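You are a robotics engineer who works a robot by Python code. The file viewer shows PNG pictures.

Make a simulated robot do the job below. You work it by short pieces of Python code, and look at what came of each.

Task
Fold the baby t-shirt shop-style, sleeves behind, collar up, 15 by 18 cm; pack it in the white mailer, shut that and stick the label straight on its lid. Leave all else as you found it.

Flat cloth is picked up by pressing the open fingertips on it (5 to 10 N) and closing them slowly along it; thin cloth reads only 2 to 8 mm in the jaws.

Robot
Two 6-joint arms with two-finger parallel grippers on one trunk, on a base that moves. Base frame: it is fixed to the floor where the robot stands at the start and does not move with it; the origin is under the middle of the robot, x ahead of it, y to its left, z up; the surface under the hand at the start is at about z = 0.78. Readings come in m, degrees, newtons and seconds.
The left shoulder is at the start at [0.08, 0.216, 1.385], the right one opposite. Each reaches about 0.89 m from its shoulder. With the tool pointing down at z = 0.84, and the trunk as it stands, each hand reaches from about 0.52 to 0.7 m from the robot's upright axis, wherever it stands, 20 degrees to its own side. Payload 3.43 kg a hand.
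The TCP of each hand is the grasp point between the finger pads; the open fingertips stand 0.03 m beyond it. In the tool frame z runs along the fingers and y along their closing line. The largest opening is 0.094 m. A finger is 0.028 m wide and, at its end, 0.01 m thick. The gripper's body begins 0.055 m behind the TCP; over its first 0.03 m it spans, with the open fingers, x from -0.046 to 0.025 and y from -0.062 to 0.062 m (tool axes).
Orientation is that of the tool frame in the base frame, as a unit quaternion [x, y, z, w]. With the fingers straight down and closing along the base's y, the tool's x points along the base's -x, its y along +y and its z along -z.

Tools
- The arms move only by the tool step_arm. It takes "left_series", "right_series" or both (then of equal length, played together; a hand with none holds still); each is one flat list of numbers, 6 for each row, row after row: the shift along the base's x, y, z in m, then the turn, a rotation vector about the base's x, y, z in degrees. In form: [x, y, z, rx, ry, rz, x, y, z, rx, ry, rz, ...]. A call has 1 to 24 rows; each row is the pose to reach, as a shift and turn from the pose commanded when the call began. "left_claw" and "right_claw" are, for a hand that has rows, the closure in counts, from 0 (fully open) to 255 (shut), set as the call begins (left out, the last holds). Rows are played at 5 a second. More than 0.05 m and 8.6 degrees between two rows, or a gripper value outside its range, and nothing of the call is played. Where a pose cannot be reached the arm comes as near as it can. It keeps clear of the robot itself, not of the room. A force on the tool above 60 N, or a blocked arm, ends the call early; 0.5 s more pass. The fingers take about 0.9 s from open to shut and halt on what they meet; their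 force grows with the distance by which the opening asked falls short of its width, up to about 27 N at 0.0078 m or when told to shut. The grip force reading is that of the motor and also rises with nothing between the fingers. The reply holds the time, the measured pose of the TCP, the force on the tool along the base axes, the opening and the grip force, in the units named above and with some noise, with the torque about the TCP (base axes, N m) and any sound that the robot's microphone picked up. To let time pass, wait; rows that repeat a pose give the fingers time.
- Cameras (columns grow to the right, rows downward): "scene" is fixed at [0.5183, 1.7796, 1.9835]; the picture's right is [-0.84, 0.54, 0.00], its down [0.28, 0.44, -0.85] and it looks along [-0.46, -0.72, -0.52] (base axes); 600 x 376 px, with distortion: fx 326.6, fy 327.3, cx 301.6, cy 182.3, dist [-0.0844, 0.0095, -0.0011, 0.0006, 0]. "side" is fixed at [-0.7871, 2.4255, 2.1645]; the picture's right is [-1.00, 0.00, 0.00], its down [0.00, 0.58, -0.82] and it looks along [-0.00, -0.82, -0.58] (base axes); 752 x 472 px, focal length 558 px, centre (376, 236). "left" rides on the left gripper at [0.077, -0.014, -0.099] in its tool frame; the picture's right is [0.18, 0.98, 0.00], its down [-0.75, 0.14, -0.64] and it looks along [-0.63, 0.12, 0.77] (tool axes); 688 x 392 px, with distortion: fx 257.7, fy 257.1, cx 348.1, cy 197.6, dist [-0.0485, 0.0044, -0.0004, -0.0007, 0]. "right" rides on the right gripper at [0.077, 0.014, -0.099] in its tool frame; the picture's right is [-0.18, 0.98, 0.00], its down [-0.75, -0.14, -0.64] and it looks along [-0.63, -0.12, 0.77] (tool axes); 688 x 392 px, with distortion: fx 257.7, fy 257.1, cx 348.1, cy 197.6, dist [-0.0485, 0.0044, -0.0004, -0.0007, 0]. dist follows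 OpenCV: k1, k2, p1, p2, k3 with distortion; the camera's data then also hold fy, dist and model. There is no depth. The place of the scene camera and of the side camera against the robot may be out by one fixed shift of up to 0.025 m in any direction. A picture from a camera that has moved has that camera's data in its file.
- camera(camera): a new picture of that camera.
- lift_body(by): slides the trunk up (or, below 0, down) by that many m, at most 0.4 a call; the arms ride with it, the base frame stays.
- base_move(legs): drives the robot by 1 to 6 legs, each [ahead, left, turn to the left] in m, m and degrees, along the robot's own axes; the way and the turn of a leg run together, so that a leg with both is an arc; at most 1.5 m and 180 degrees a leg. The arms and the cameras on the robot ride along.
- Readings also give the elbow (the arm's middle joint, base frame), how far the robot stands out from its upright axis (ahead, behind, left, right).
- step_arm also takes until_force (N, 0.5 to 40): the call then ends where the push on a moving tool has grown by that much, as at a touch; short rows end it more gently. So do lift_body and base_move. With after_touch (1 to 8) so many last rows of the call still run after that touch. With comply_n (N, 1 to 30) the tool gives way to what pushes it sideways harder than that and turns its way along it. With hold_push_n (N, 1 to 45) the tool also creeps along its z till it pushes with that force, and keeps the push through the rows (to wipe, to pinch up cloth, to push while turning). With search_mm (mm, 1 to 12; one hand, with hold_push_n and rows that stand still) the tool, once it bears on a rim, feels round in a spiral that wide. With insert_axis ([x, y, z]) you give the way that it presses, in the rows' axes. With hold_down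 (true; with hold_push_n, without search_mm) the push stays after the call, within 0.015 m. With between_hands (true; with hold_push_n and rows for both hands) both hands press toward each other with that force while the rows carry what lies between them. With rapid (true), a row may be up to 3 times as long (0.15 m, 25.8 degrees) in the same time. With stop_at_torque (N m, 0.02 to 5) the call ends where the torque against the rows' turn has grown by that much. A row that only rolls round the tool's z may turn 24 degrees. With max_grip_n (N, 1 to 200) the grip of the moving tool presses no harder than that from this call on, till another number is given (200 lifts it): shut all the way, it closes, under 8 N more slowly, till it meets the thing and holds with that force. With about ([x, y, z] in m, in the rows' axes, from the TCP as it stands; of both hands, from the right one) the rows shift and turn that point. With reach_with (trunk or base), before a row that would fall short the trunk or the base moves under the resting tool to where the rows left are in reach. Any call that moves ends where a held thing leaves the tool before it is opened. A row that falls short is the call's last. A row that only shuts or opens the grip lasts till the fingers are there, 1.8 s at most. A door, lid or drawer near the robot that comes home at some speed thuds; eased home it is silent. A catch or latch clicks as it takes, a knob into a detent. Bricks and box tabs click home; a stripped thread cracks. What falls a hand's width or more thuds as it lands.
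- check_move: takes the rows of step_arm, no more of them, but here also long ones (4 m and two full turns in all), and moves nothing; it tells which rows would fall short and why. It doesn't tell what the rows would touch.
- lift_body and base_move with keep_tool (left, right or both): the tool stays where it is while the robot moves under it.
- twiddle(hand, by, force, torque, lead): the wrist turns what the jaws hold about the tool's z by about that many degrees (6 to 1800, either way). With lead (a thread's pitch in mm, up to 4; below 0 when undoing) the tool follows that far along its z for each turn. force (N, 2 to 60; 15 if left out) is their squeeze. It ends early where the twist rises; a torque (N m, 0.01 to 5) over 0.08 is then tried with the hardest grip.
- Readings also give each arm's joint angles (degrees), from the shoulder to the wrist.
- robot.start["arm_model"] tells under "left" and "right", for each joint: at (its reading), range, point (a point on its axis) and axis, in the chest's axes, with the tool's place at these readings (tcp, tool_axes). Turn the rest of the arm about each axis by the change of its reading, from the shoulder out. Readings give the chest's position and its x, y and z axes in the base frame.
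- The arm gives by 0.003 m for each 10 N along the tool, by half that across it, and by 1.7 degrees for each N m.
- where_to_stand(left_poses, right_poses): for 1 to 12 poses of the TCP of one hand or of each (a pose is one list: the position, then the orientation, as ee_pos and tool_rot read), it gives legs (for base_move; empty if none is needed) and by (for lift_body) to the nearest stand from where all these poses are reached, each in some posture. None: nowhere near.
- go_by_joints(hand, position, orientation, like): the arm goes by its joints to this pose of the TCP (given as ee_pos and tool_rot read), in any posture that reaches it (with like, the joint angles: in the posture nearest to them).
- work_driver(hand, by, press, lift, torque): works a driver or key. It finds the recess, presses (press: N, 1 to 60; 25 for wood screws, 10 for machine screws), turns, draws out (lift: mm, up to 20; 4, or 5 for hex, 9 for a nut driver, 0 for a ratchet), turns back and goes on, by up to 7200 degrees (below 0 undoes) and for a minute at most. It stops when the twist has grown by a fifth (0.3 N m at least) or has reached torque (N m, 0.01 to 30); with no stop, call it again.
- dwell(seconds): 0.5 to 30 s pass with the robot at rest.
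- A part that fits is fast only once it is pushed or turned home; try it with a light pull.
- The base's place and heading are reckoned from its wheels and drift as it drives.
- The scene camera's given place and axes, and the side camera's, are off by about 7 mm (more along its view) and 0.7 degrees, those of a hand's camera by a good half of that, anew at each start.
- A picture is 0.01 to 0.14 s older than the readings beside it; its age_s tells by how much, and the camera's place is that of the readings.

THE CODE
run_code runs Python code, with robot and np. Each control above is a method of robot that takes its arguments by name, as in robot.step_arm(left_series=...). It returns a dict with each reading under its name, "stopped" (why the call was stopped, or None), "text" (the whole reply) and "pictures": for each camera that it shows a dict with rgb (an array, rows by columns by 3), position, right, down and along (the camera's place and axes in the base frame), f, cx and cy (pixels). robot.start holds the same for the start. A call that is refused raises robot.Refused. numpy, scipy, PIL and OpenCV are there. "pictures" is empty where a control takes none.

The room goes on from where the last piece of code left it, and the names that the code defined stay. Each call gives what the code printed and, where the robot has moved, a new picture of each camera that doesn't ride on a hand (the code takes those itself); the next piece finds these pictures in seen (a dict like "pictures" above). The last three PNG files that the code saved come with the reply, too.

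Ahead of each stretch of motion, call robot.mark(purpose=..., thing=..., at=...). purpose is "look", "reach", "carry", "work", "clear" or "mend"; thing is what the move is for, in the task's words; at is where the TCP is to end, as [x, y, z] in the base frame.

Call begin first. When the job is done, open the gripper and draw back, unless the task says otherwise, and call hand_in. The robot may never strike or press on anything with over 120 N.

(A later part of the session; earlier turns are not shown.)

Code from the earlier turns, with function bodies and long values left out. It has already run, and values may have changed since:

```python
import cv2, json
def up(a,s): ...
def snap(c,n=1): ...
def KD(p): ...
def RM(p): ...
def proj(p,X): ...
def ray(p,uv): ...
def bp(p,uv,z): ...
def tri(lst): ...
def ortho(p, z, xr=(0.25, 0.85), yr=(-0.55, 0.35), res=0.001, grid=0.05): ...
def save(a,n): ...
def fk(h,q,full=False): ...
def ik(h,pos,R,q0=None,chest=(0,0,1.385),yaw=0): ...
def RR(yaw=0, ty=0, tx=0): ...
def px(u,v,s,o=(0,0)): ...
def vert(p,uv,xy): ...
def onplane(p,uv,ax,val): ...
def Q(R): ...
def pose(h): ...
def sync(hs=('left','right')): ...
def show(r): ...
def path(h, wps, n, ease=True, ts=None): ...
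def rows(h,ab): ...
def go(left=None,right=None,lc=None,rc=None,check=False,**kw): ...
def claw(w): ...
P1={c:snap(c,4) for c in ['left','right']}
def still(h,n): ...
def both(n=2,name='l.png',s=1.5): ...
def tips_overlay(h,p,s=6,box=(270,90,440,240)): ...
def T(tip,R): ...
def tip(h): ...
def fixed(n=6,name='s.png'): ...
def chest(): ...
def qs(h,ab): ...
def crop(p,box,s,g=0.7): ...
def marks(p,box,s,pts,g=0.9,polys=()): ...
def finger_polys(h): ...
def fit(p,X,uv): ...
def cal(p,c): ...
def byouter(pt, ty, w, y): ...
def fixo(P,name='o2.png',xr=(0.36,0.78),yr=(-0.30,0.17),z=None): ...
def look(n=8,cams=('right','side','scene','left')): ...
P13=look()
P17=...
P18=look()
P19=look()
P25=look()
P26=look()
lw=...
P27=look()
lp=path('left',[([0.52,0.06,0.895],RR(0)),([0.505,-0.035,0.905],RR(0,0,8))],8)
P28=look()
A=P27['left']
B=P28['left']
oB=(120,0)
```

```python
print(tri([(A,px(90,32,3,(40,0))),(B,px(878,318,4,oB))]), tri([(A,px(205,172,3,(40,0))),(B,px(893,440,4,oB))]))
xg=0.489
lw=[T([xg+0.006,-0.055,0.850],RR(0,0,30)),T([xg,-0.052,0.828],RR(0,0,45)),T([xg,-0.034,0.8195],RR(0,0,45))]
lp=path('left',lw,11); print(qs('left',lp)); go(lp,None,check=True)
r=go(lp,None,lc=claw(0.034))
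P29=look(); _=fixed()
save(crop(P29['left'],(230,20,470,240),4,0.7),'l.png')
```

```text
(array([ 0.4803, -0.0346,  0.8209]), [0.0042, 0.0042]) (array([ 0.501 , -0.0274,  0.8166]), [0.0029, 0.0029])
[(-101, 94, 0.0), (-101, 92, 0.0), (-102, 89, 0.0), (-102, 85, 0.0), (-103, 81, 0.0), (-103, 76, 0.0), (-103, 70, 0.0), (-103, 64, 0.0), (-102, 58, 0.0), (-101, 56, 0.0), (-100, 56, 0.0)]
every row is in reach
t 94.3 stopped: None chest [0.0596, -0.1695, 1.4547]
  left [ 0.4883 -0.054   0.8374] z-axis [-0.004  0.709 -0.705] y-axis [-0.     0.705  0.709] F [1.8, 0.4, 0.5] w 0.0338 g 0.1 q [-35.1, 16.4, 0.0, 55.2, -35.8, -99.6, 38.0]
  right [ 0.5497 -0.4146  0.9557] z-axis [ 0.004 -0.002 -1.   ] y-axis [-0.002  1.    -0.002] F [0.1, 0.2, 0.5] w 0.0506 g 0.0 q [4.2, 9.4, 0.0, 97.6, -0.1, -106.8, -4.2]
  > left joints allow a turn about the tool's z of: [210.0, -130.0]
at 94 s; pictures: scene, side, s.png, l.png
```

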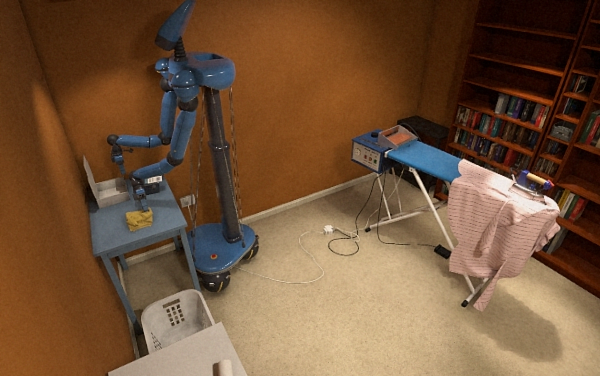

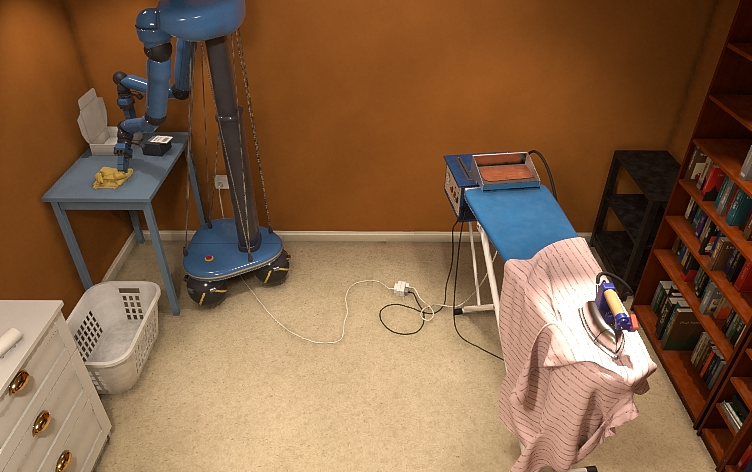

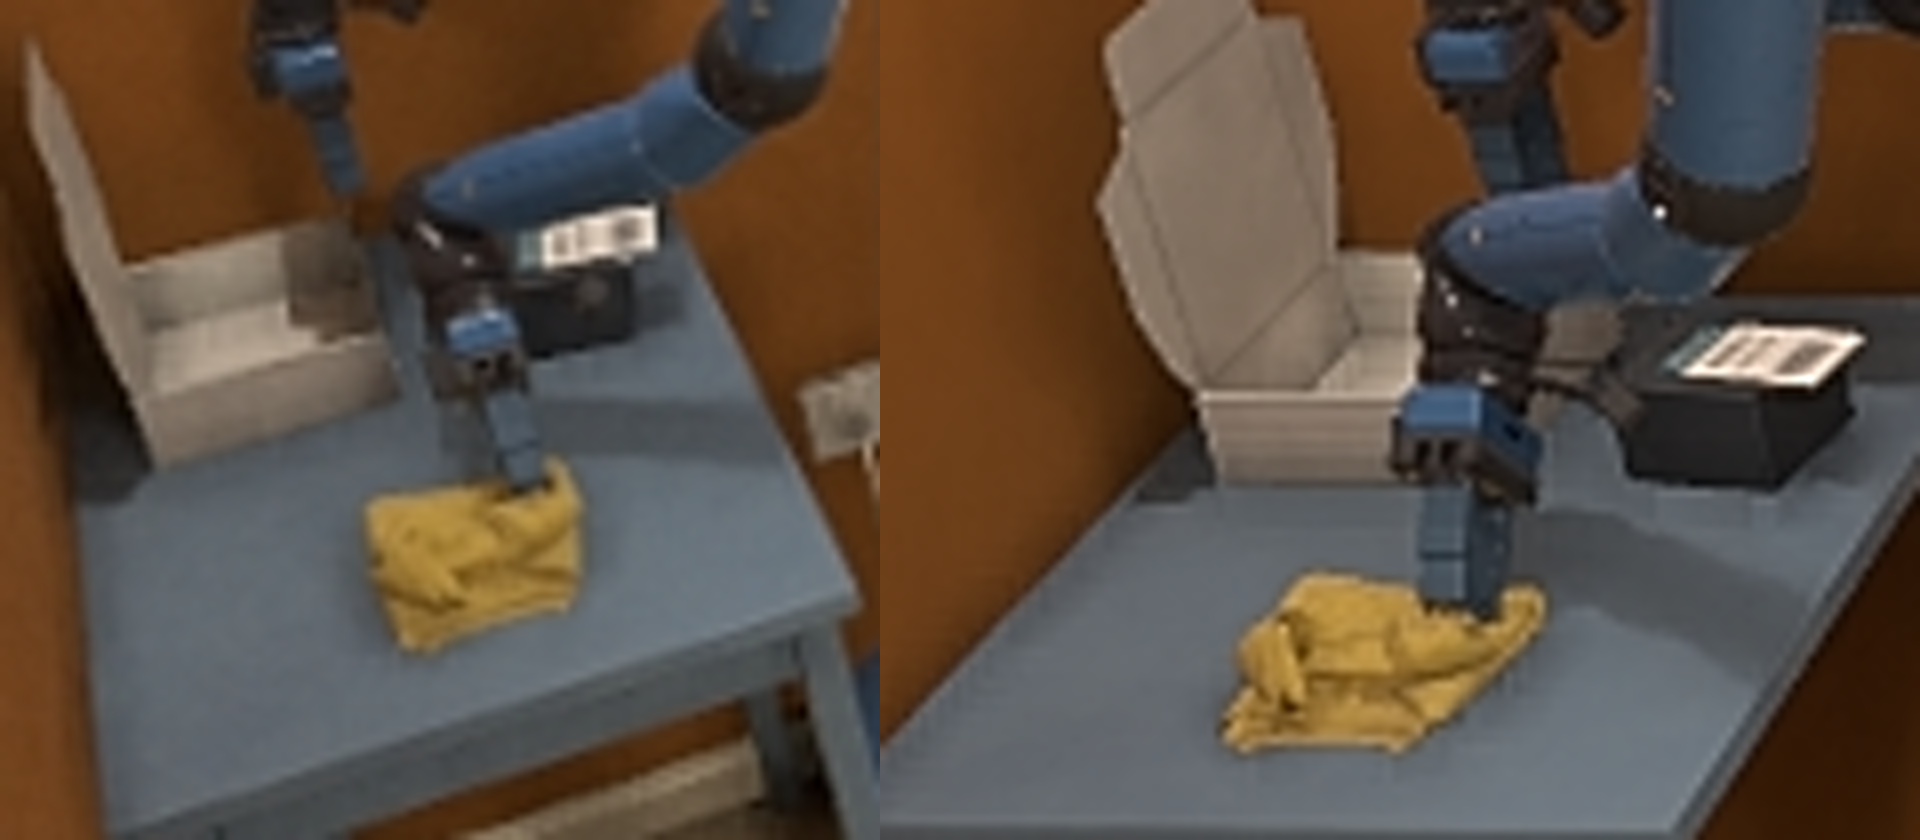

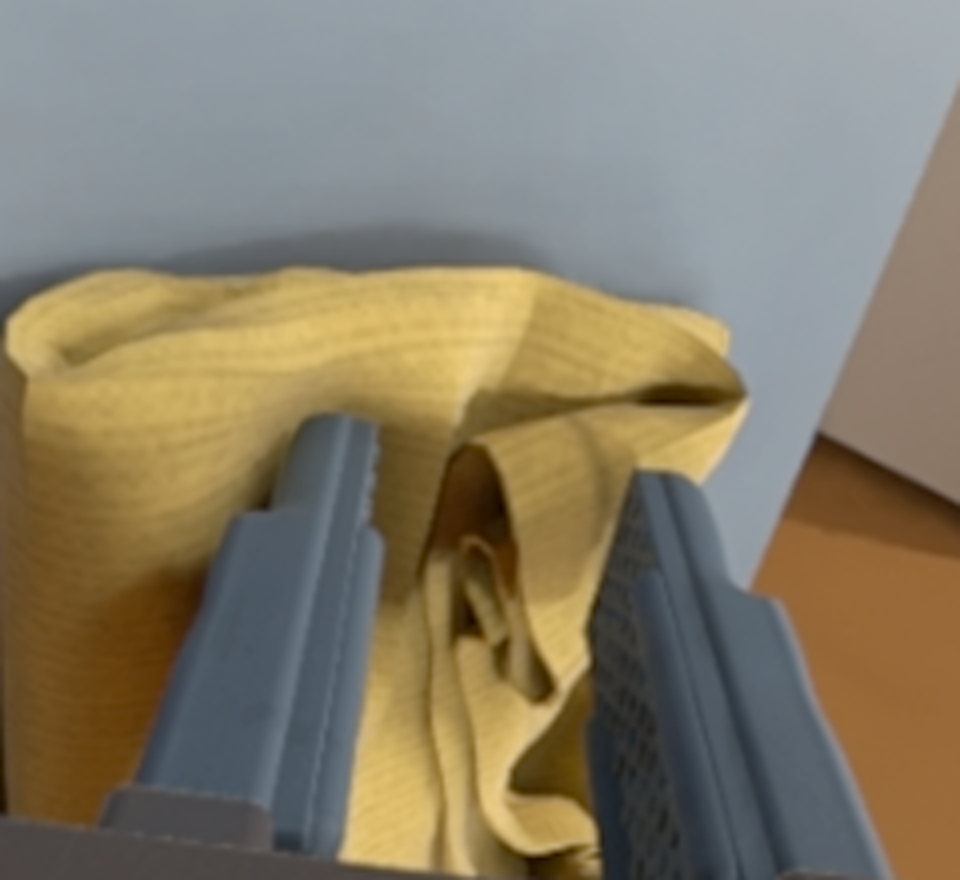

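```python
print(tri([(P29['left'],px(473,447,4,(230,20))),(B,px(878,318,4,oB))]),tri([(P29['left'],px(545,700,4,(230,20))),(B,px(938,588,4,oB))]))
lw=[T([xg,-0.016,0.8215],RR(0,0,45))]
r=go(path('left',lw,4),None)
Pq=snap('left',4)
r=go(still('left',2),None,lc=255,max_grip_n=7.5)
P30=look(cams=('left',))
save(np.hstack([crop(Pq,(230,20,470,240),4,0.7),crop(P30['left'],(230,20,470,240),4,0.7)]),'l.png')
```

```text
(array([ 0.4764, -0.0324,  0.8121]), [0.002, 0.002]) (array([ 0.5218, -0.0143,  0.8241]), [0.0015, 0.0015])
t 95.4 stopped: None chest [0.0596, -0.1701, 1.4547]
  left [ 0.4883 -0.0361  0.84  ] z-axis [-0.006  0.707 -0.707] y-axis [0.002 0.707 0.707] F [1.3, 0.2, -0.6] w 0.0338 g 0.0 q [-33.0, 14.0, 0.0, 59.2, -36.8, -99.7, 35.4]
  right [ 0.5498 -0.415   0.9556] z-axis [ 0.004 -0.002 -1.   ] y-axis [-0.002  1.    -0.002] F [0.1, 0.2, 0.5] w 0.0506 g 0.0 q [4.2, 9.4, 0.0, 97.6, -0.1, -106.8, -4.2]
  > left joints allow a turn about the tool's z of: [200.0, -130.0]
t 98.8 stopped: None chest [0.0597, -0.1701, 1.4547]
  left [ 0.4889 -0.0361  0.8397] z-axis [-0.007  0.707 -0.707] y-axis [0.005 0.707 0.707] F [1.2, 1.3, 0.1] w 0.0026 g 9.6 q [-33.0, 14.2, 0.0, 58.9, -36.8, -99.6, 35.3]
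  right [ 0.5498 -0.415   0.9556] z-axis [ 0.004 -0.002 -1.   ] y-axis [-0.002  1.    -0.002] F [0.1, 0.3, 0.4] w 0.0506 g 0.1 q [4.2, 9.4, 0.0, 97.6, -0.1, -106.8, -4.2]
  > left joints allow a turn about the tool's z of: [200.0, -130.0]
at 99 s; pictures: scene, side, l.png
```

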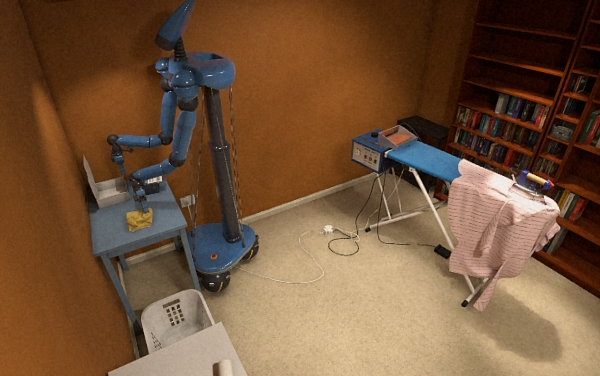

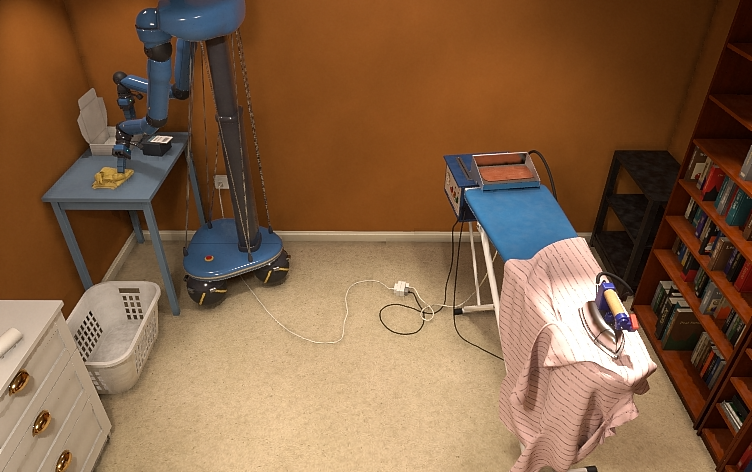

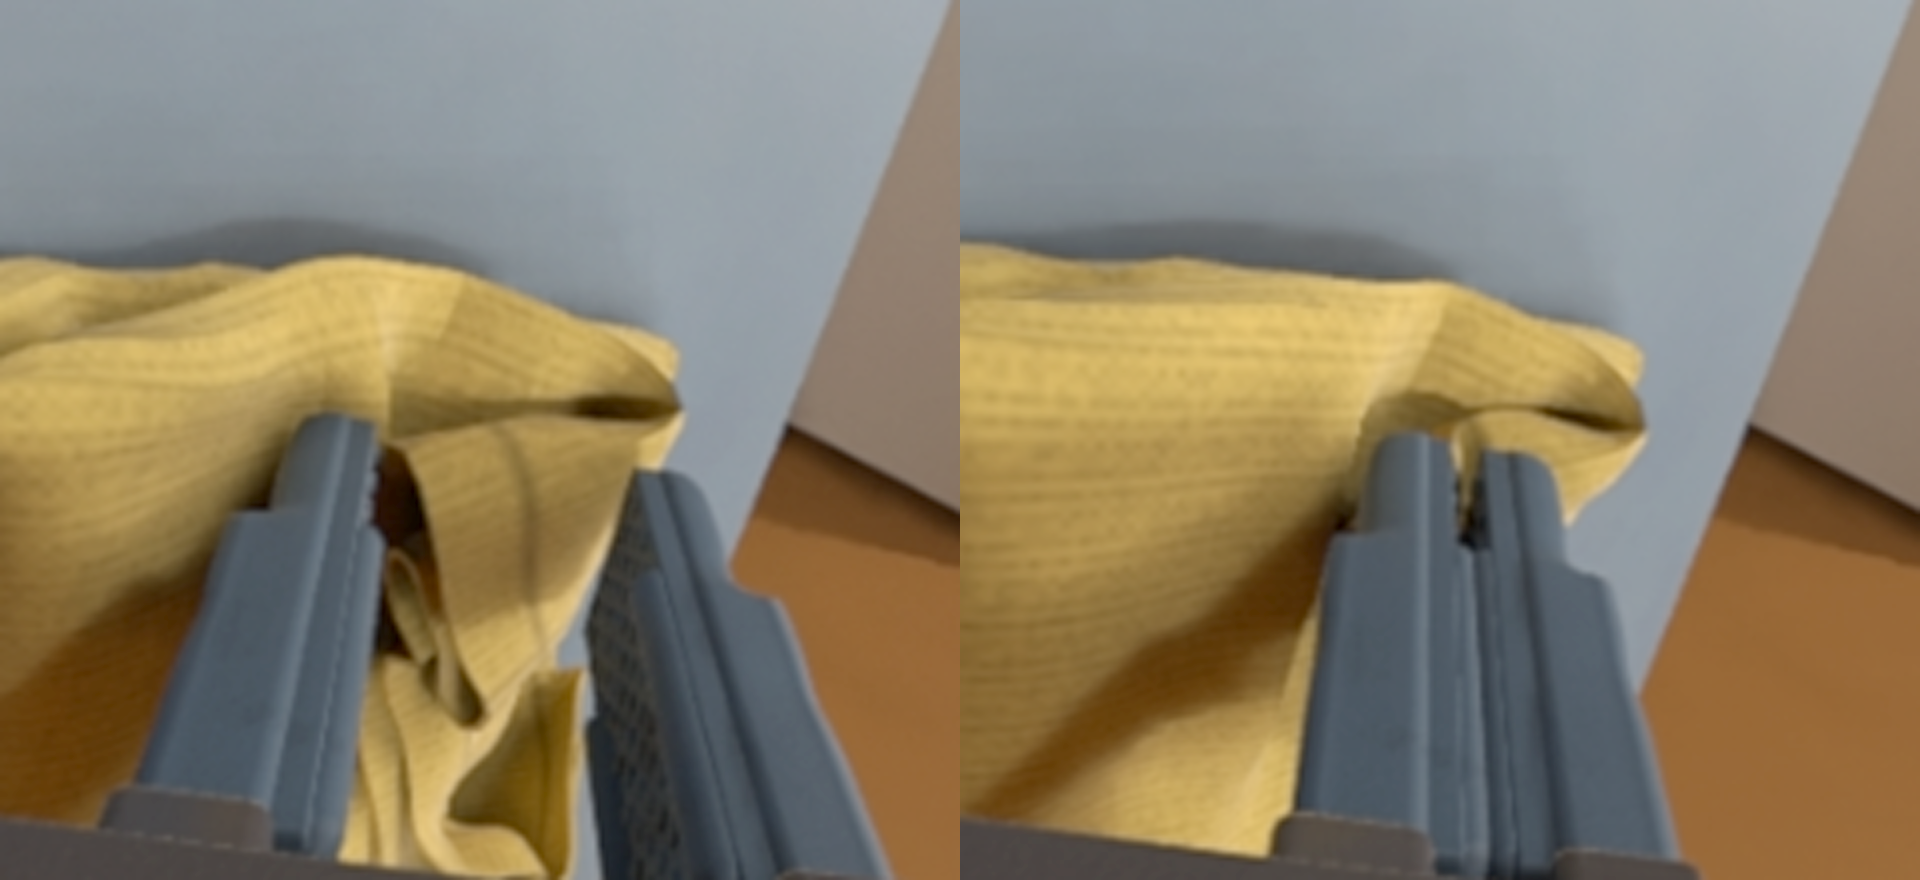

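```python
lw=[T([0.488,-0.010,0.838],RR(0,0,32)),T([0.485,0.004,0.852],RR(0,0,10)),T([0.482,0.032,0.845],RR(0,0,-15)),T([0.479,0.052,0.822],RR(0,0,-34)),T([0.478,0.056,0.810],RR(0,0,-42))]
lp=path('left',lw,17); print(qs('left',lp))
r=go(lp,None,lc=255,max_grip_n=18)
P31=look(); _=fixed()
save(up(P31['left']['rgb'],2),'l.png')
```

```text
[(-100, 65, 0.0), (-100, 71, 0.0), (-100, 76, 0.0), (-100, 82, 0.0), (-99, 87, 0.0), (-99, 92, 0.0), (-98, 95, 0.0), (-96, 97, 0.0), (-95, 97, 0.0), (-95, 97, 0.0), (-95, 95, 0.0), (-95, 92, 0.0), (-95, 88, 0.0), (-96, 83, 0.0), (-96, 78, 0.0), (-96, 73, 0.0), (-96, 69, 0.0)]
t 102.6 stopped: None chest [0.0599, -0.1696, 1.4547]
  left [0.4775 0.0768 0.829 ] z-axis [ 0.001 -0.668 -0.744] y-axis [ 0.003  0.744 -0.668] F [-0.5, 0.2, 2.0] w 0.0019 g 14.9 q [26.3, 6.9, 0.0, 68.3, 36.9, -95.4, -29.8]
  right [ 0.5499 -0.4147  0.9556] z-axis [ 0.004 -0.002 -1.   ] y-axis [-0.002  1.    -0.002] F [0.1, 0.1, 0.5] w 0.0506 g 0.1 q [4.2, 9.4, 0.0, 97.6, -0.1, -106.8, -4.2]
  > left joints allow a turn about the tool's z of: [140.0, -200.0]
at 103 s; pictures: scene, side, s.png, l.png
```

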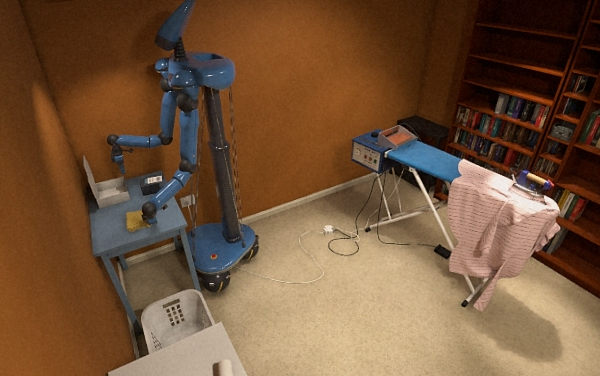

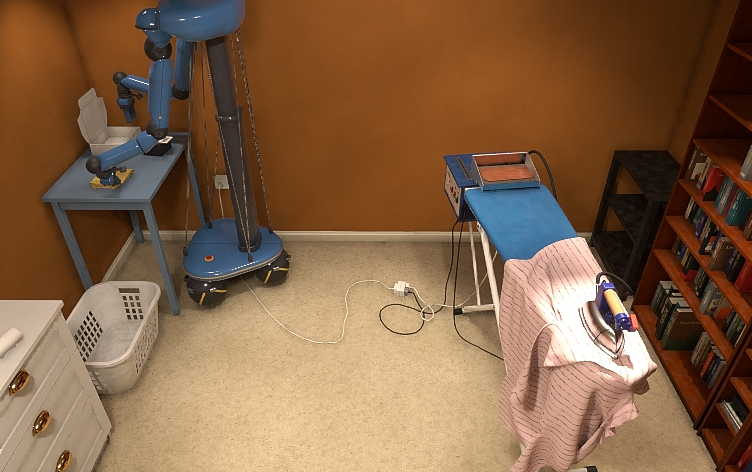

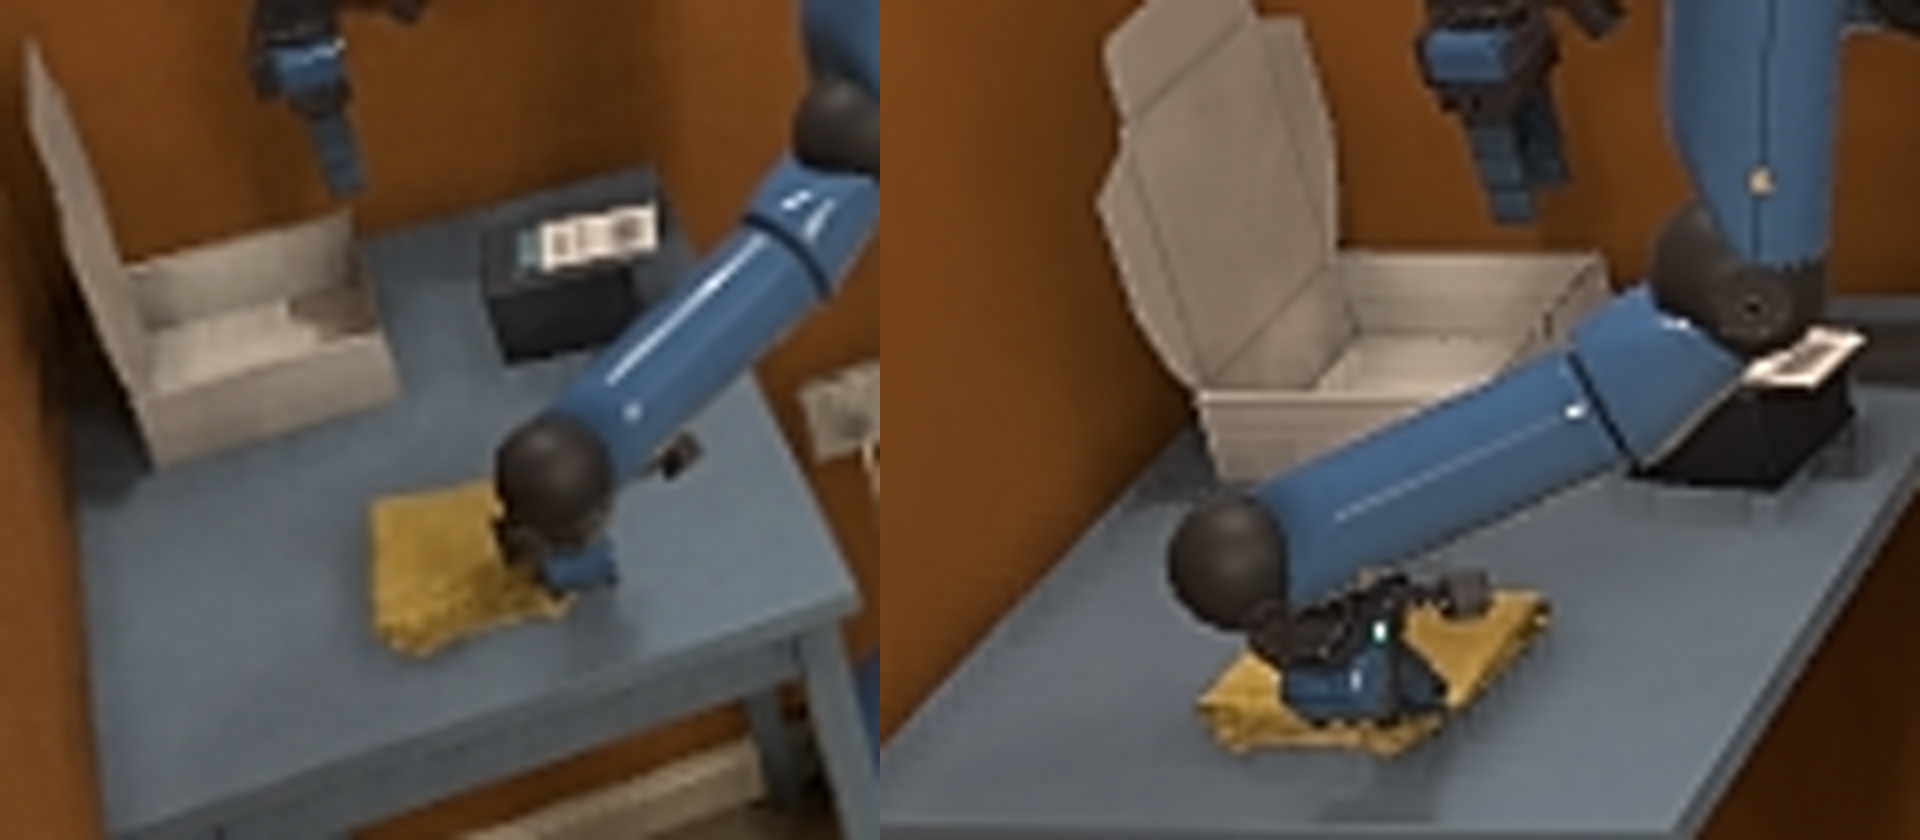

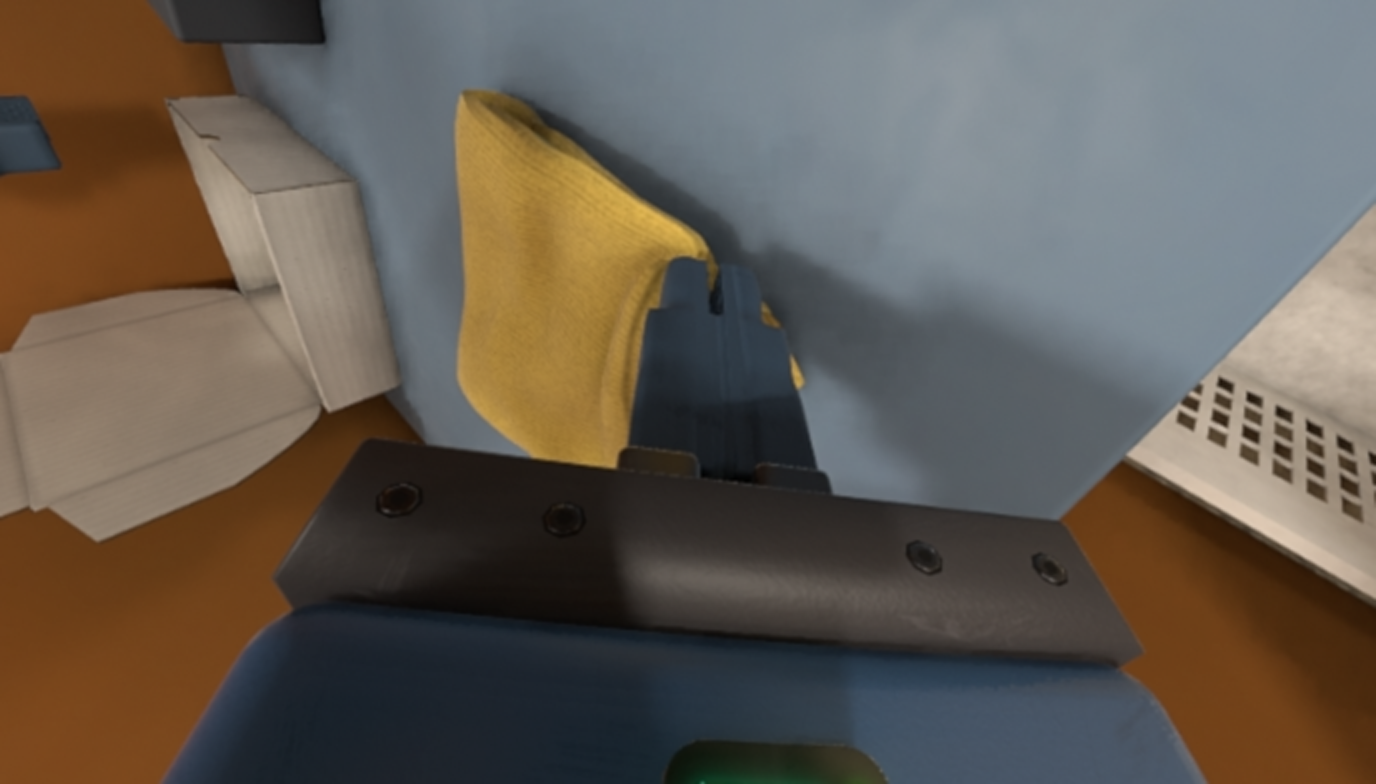

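```python
robot.mark(purpose='clear',thing='hem of the baby t-shirt',at=[0.45,0.11,0.94])
lw=[T([0.478,0.059,0.8135],RR(0,0,-41)),T([0.478,0.074,0.813],RR(0,0,-34)),T([0.476,0.096,0.822],RR(-3,0,-25)),T([0.465,0.115,0.87],RR(-25,0,-10)),T([0.455,0.11,0.915],RR(-50,0,0))]
lp=path('left',lw,18,ts=[0.17,0.32,0.48,0.74,1],ease=False); print(qs('left',lp))
rp=path('right',[([0.535,-0.21,0.93],RR(0,0,14))],18); print(qs('right',rp)); go(lp,rp,check=True)
r=go(lp,rp,lc=claw(0.02),rc=claw(0.06))
P32=look(); _=fixed()
save(np.hstack([ortho(P32[c],0.792,(0.42,0.66),(-0.16,0.14),0.0004) for c in ['left','right']]),'o1.png')
```

```text
[(-96, 70, 0.0), (-96, 70, 0.0), (-96, 71, 0.0), (-96, 73, 0.0), (-96, 74, 0.0), (-96, 76, 0.0), (-96, 79, 0.0), (-96, 81, 0.0), (-96, 84, 0.0), (-98, 88, 0.0), (-99, 92, 0.0), (-100, 96, 0.0), (-101, 99, 0.0), (-103, 102, 0.0), (-104, 105, 0.0), (-105, 107, 0.0), (-106, 110, 0.0), (-107, 112, 0.0)]
[(-107, 97, 0.0), (-107, 97, 0.0), (-106, 97, 0.0), (-106, 97, 0.0), (-106, 97, 0.0), (-105, 97, 0.0), (-105, 97, 0.0), (-104, 97, 0.0), (-104, 96, 0.0), (-103, 96, 0.0), (-102, 95, 0.0), (-101, 95, 0.0), (-100, 94, 0.0), (-99, 94, 0.0), (-99, 93, 0.0), (-98, 93, 0.0), (-97, 92, 0.0), (-97, 92, 0.0)]
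every row is in reach
t 106.7 stopped: None chest [0.0594, -0.17, 1.4547]
  left [0.454  0.1105 0.9421] z-axis [-0.001  0.007 -1.   ] y-axis [0.767 0.642 0.004] F [0.1, 1.5, 0.9] w 0.0198 g 0.1 q [11.3, -4.7, 0.0, 111.6, -0.4, -106.9, -61.6]
  right [ 0.5347 -0.2098  0.9305] z-axis [ 0.008  0.24  -0.971] y-axis [-0.003  0.971  0.24 ] F [0.4, -1.3, 0.8] w 0.0606 g 0.0 q [-17.7, 9.2, 0.0, 92.2, 13.1, -96.5, 19.9]
  > left joints allow a turn about the tool's z of: [110.0, -230.0]
  > right joints allow a turn about the tool's z of: [150.0, -190.0]
at 107 s; pictures: scene, side, l.png, s.png, o1.png
```

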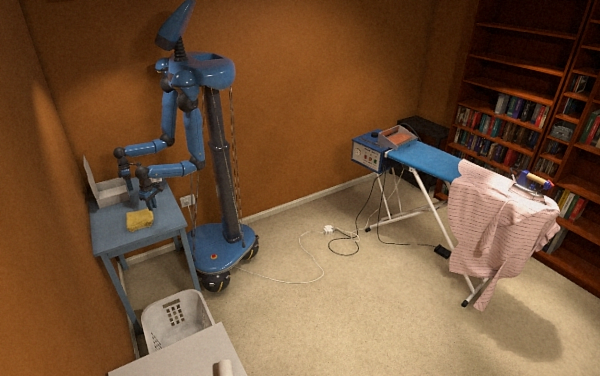

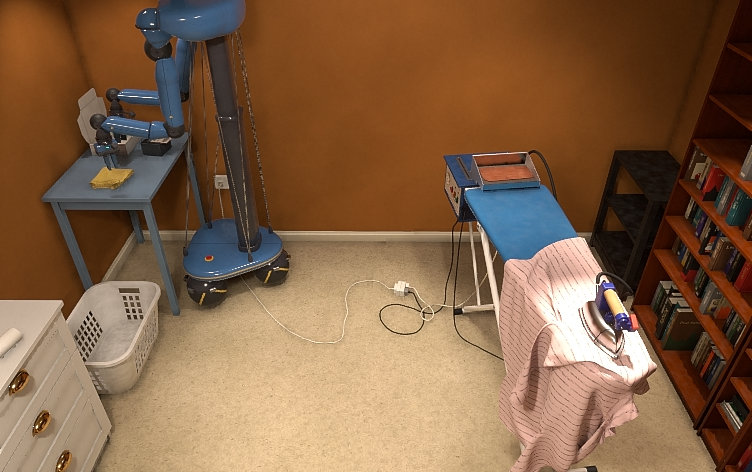

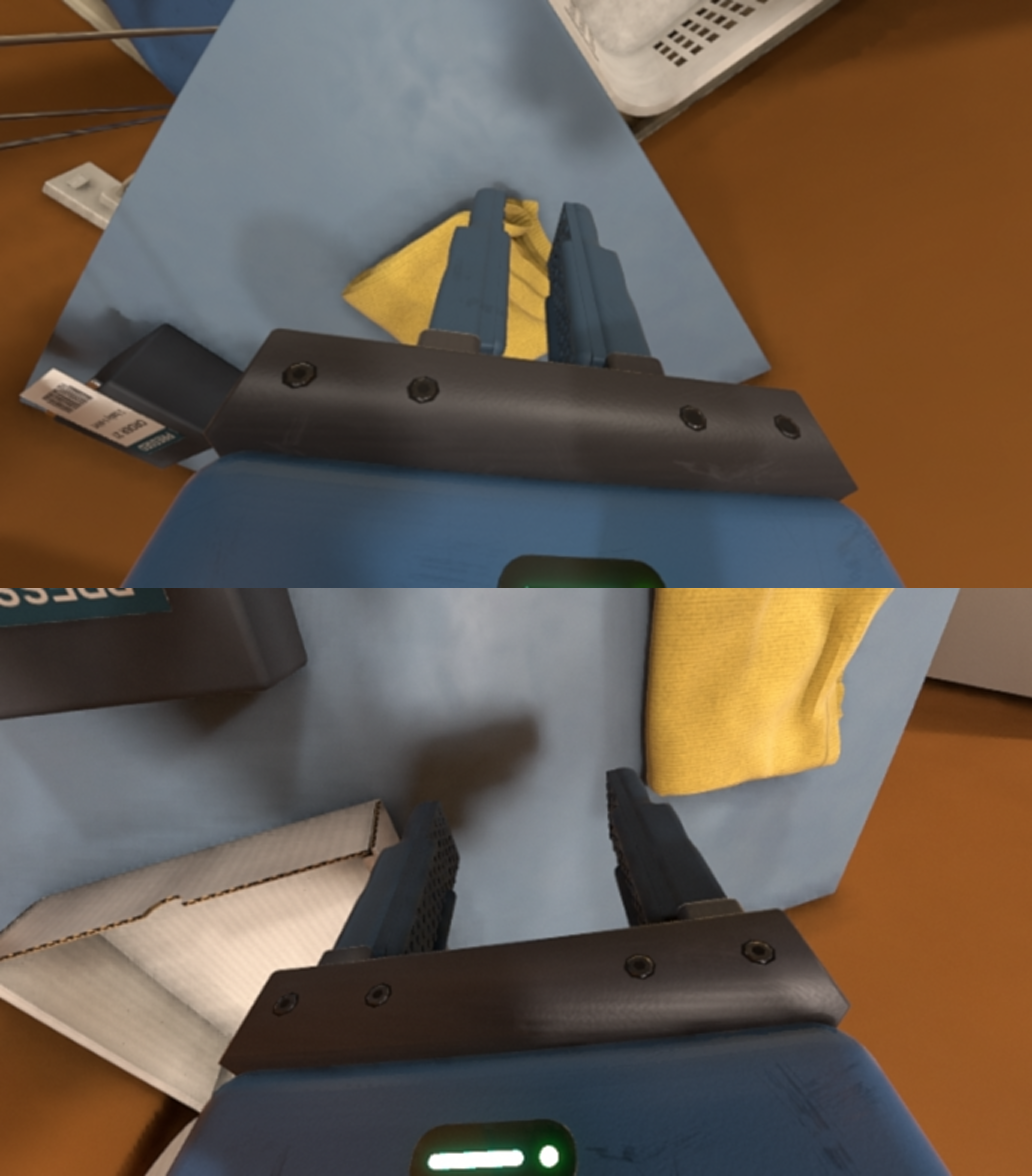

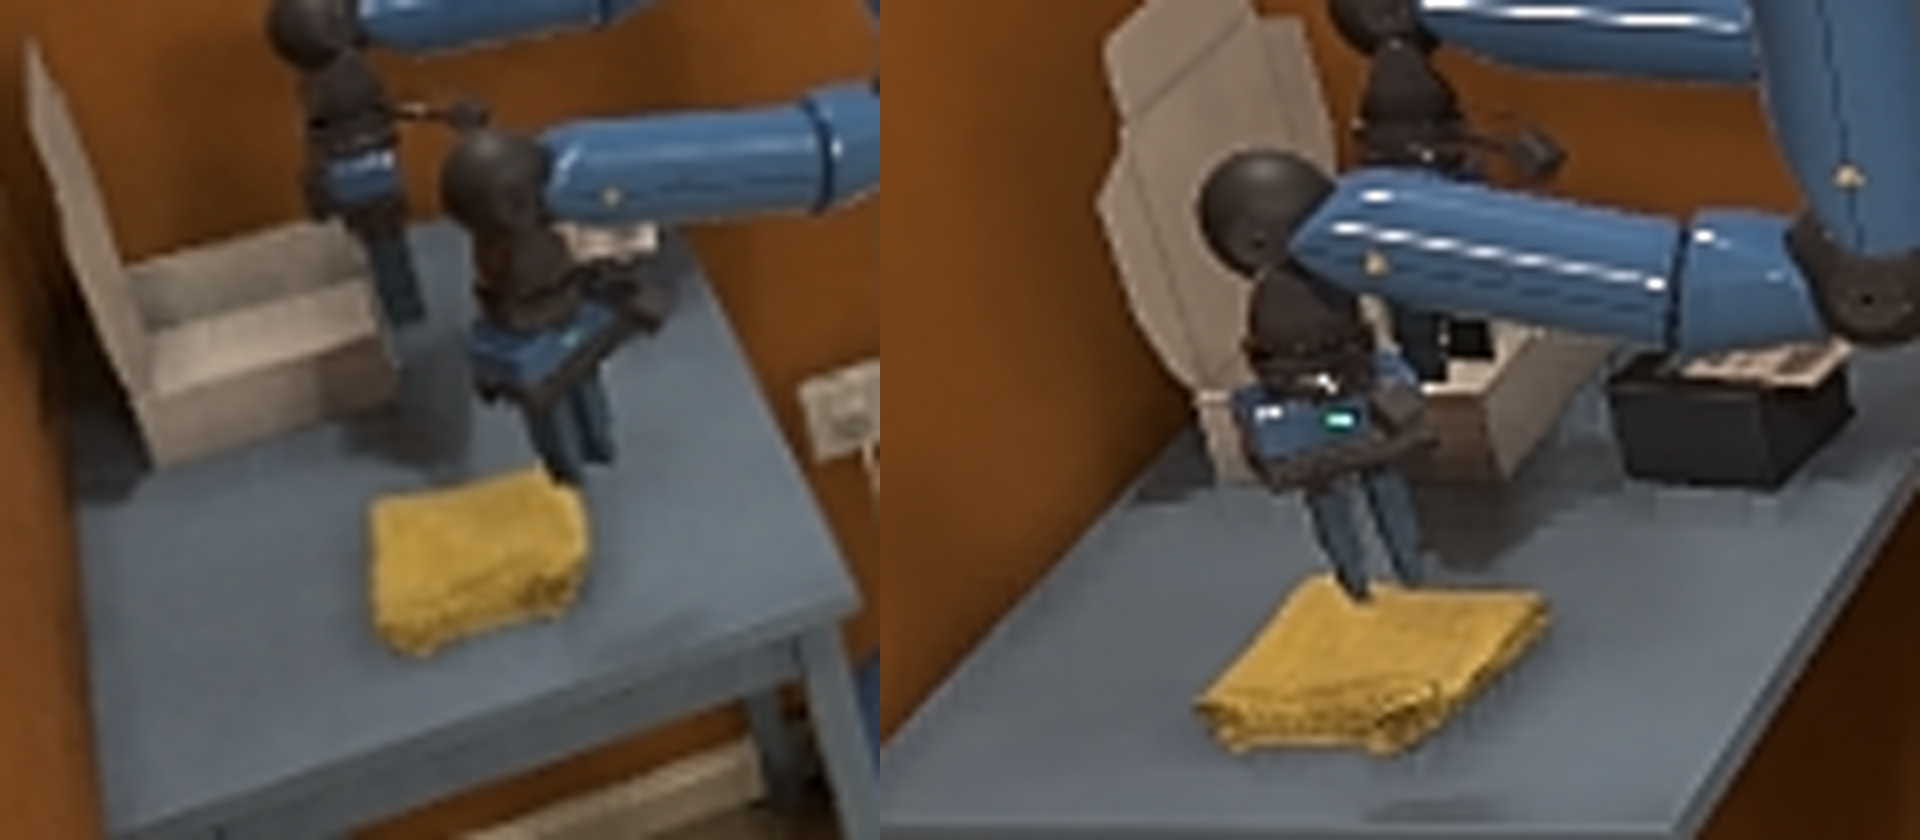

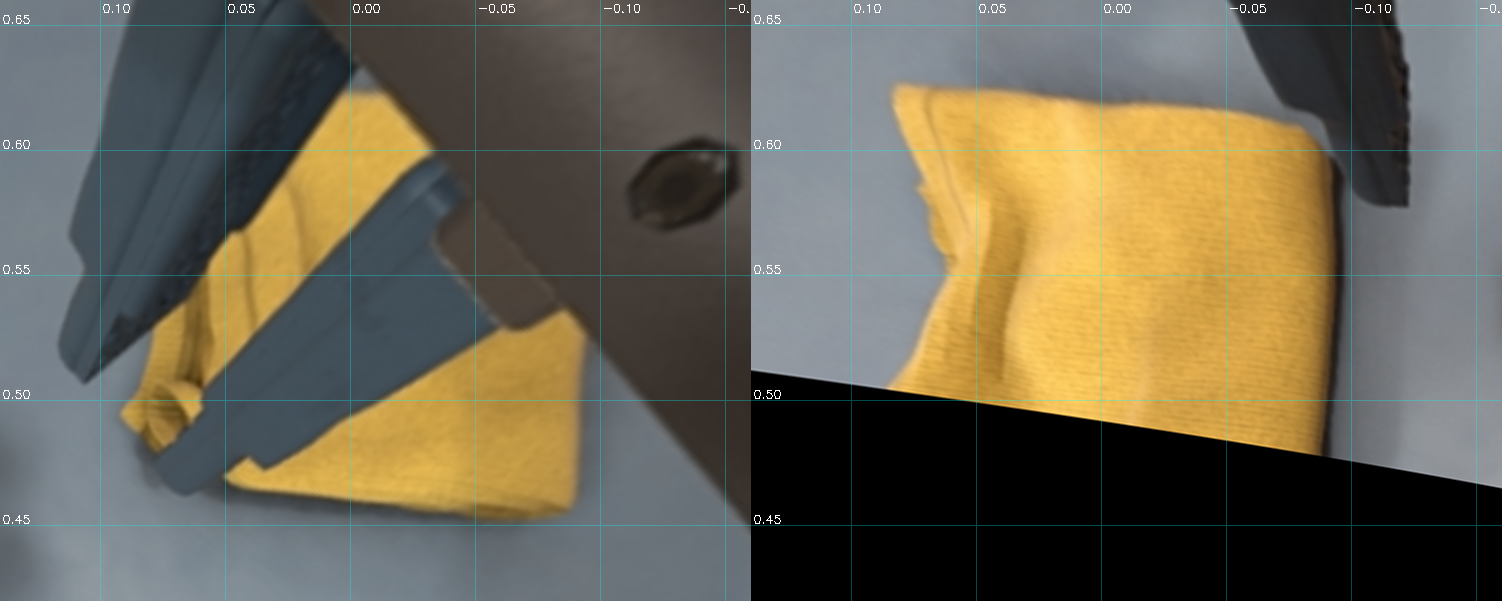

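```python
a=ortho(P19['right'],0.8445,(0.52,0.80),(-0.56,-0.22),0.0004); b=ortho(P18['right'],0.8445,(0.52,0.80),(-0.56,-0.22),0.0004)
c=ortho(P1['right'],0.8445,(0.52,0.80),(-0.56,-0.22),0.0004); d=ortho(P25['left'],0.8445,(0.52,0.80),(-0.56,-0.22),0.0004)
save(np.vstack([np.hstack([a,b]),np.hstack([c,d])]),'o1.png')
def orthoX(p,x,yr,zr,res=0.0005,grid=0.05):
    ys=np.arange(yr[1],yr[0],-res); zs=np.arange(zr[1],zr[0],-res); Z,Y=np.meshgrid(zs,ys,indexing='ij')
    uv=proj(p,np.stack([np.full_like(Y,x),Y,Z],-1)).astype(np.float32); im=cv2.remap(p['rgb'],uv[...,0],uv[...,1],cv2.INTER_CUBIC); ov=im.copy()
    for z in np.arange(np.ceil(zr[0]/grid)*grid,zr[1],grid):
        r=int(round((zr[1]-z)/res)); cv2.line(ov,(0,r),(im.shape[1],r),(0,255,255),1); cv2.putText(im,'%.2f'%z,(2,r-2),0,0.4,(255,255,255),1)
    for y in np.arange(np.ceil(yr[0]/grid)*grid,yr[1],grid):
        c=int(round((yr[1]-y)/res)); cv2.line(ov,(c,0),(c,im.shape[0]),(0,255,255),1); cv2.putText(im,'%.2f'%y,(c+2,12),0,0.4,(255,255,255),1)
    return cv2.addWeighted(ov,0.3,im,0.7,0)
save(np.hstack([orthoX(P31['left'],0.744,(-0.6,-0.2),(0.78,1.12)),orthoX(cal(P31['side'],'side'),0.744,(-0.6,-0.2),(0.78,1.12))]),'o2.png')
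save(np.vstack([crop(P13['right'],(0,0,260,200),4,0.7),crop(P17['right'],(0,0,390,150),4,0.7)[:,:1040]]),'l.png')
```

```text
at 107 s; pictures: o1.png, o2.png, l.png
```

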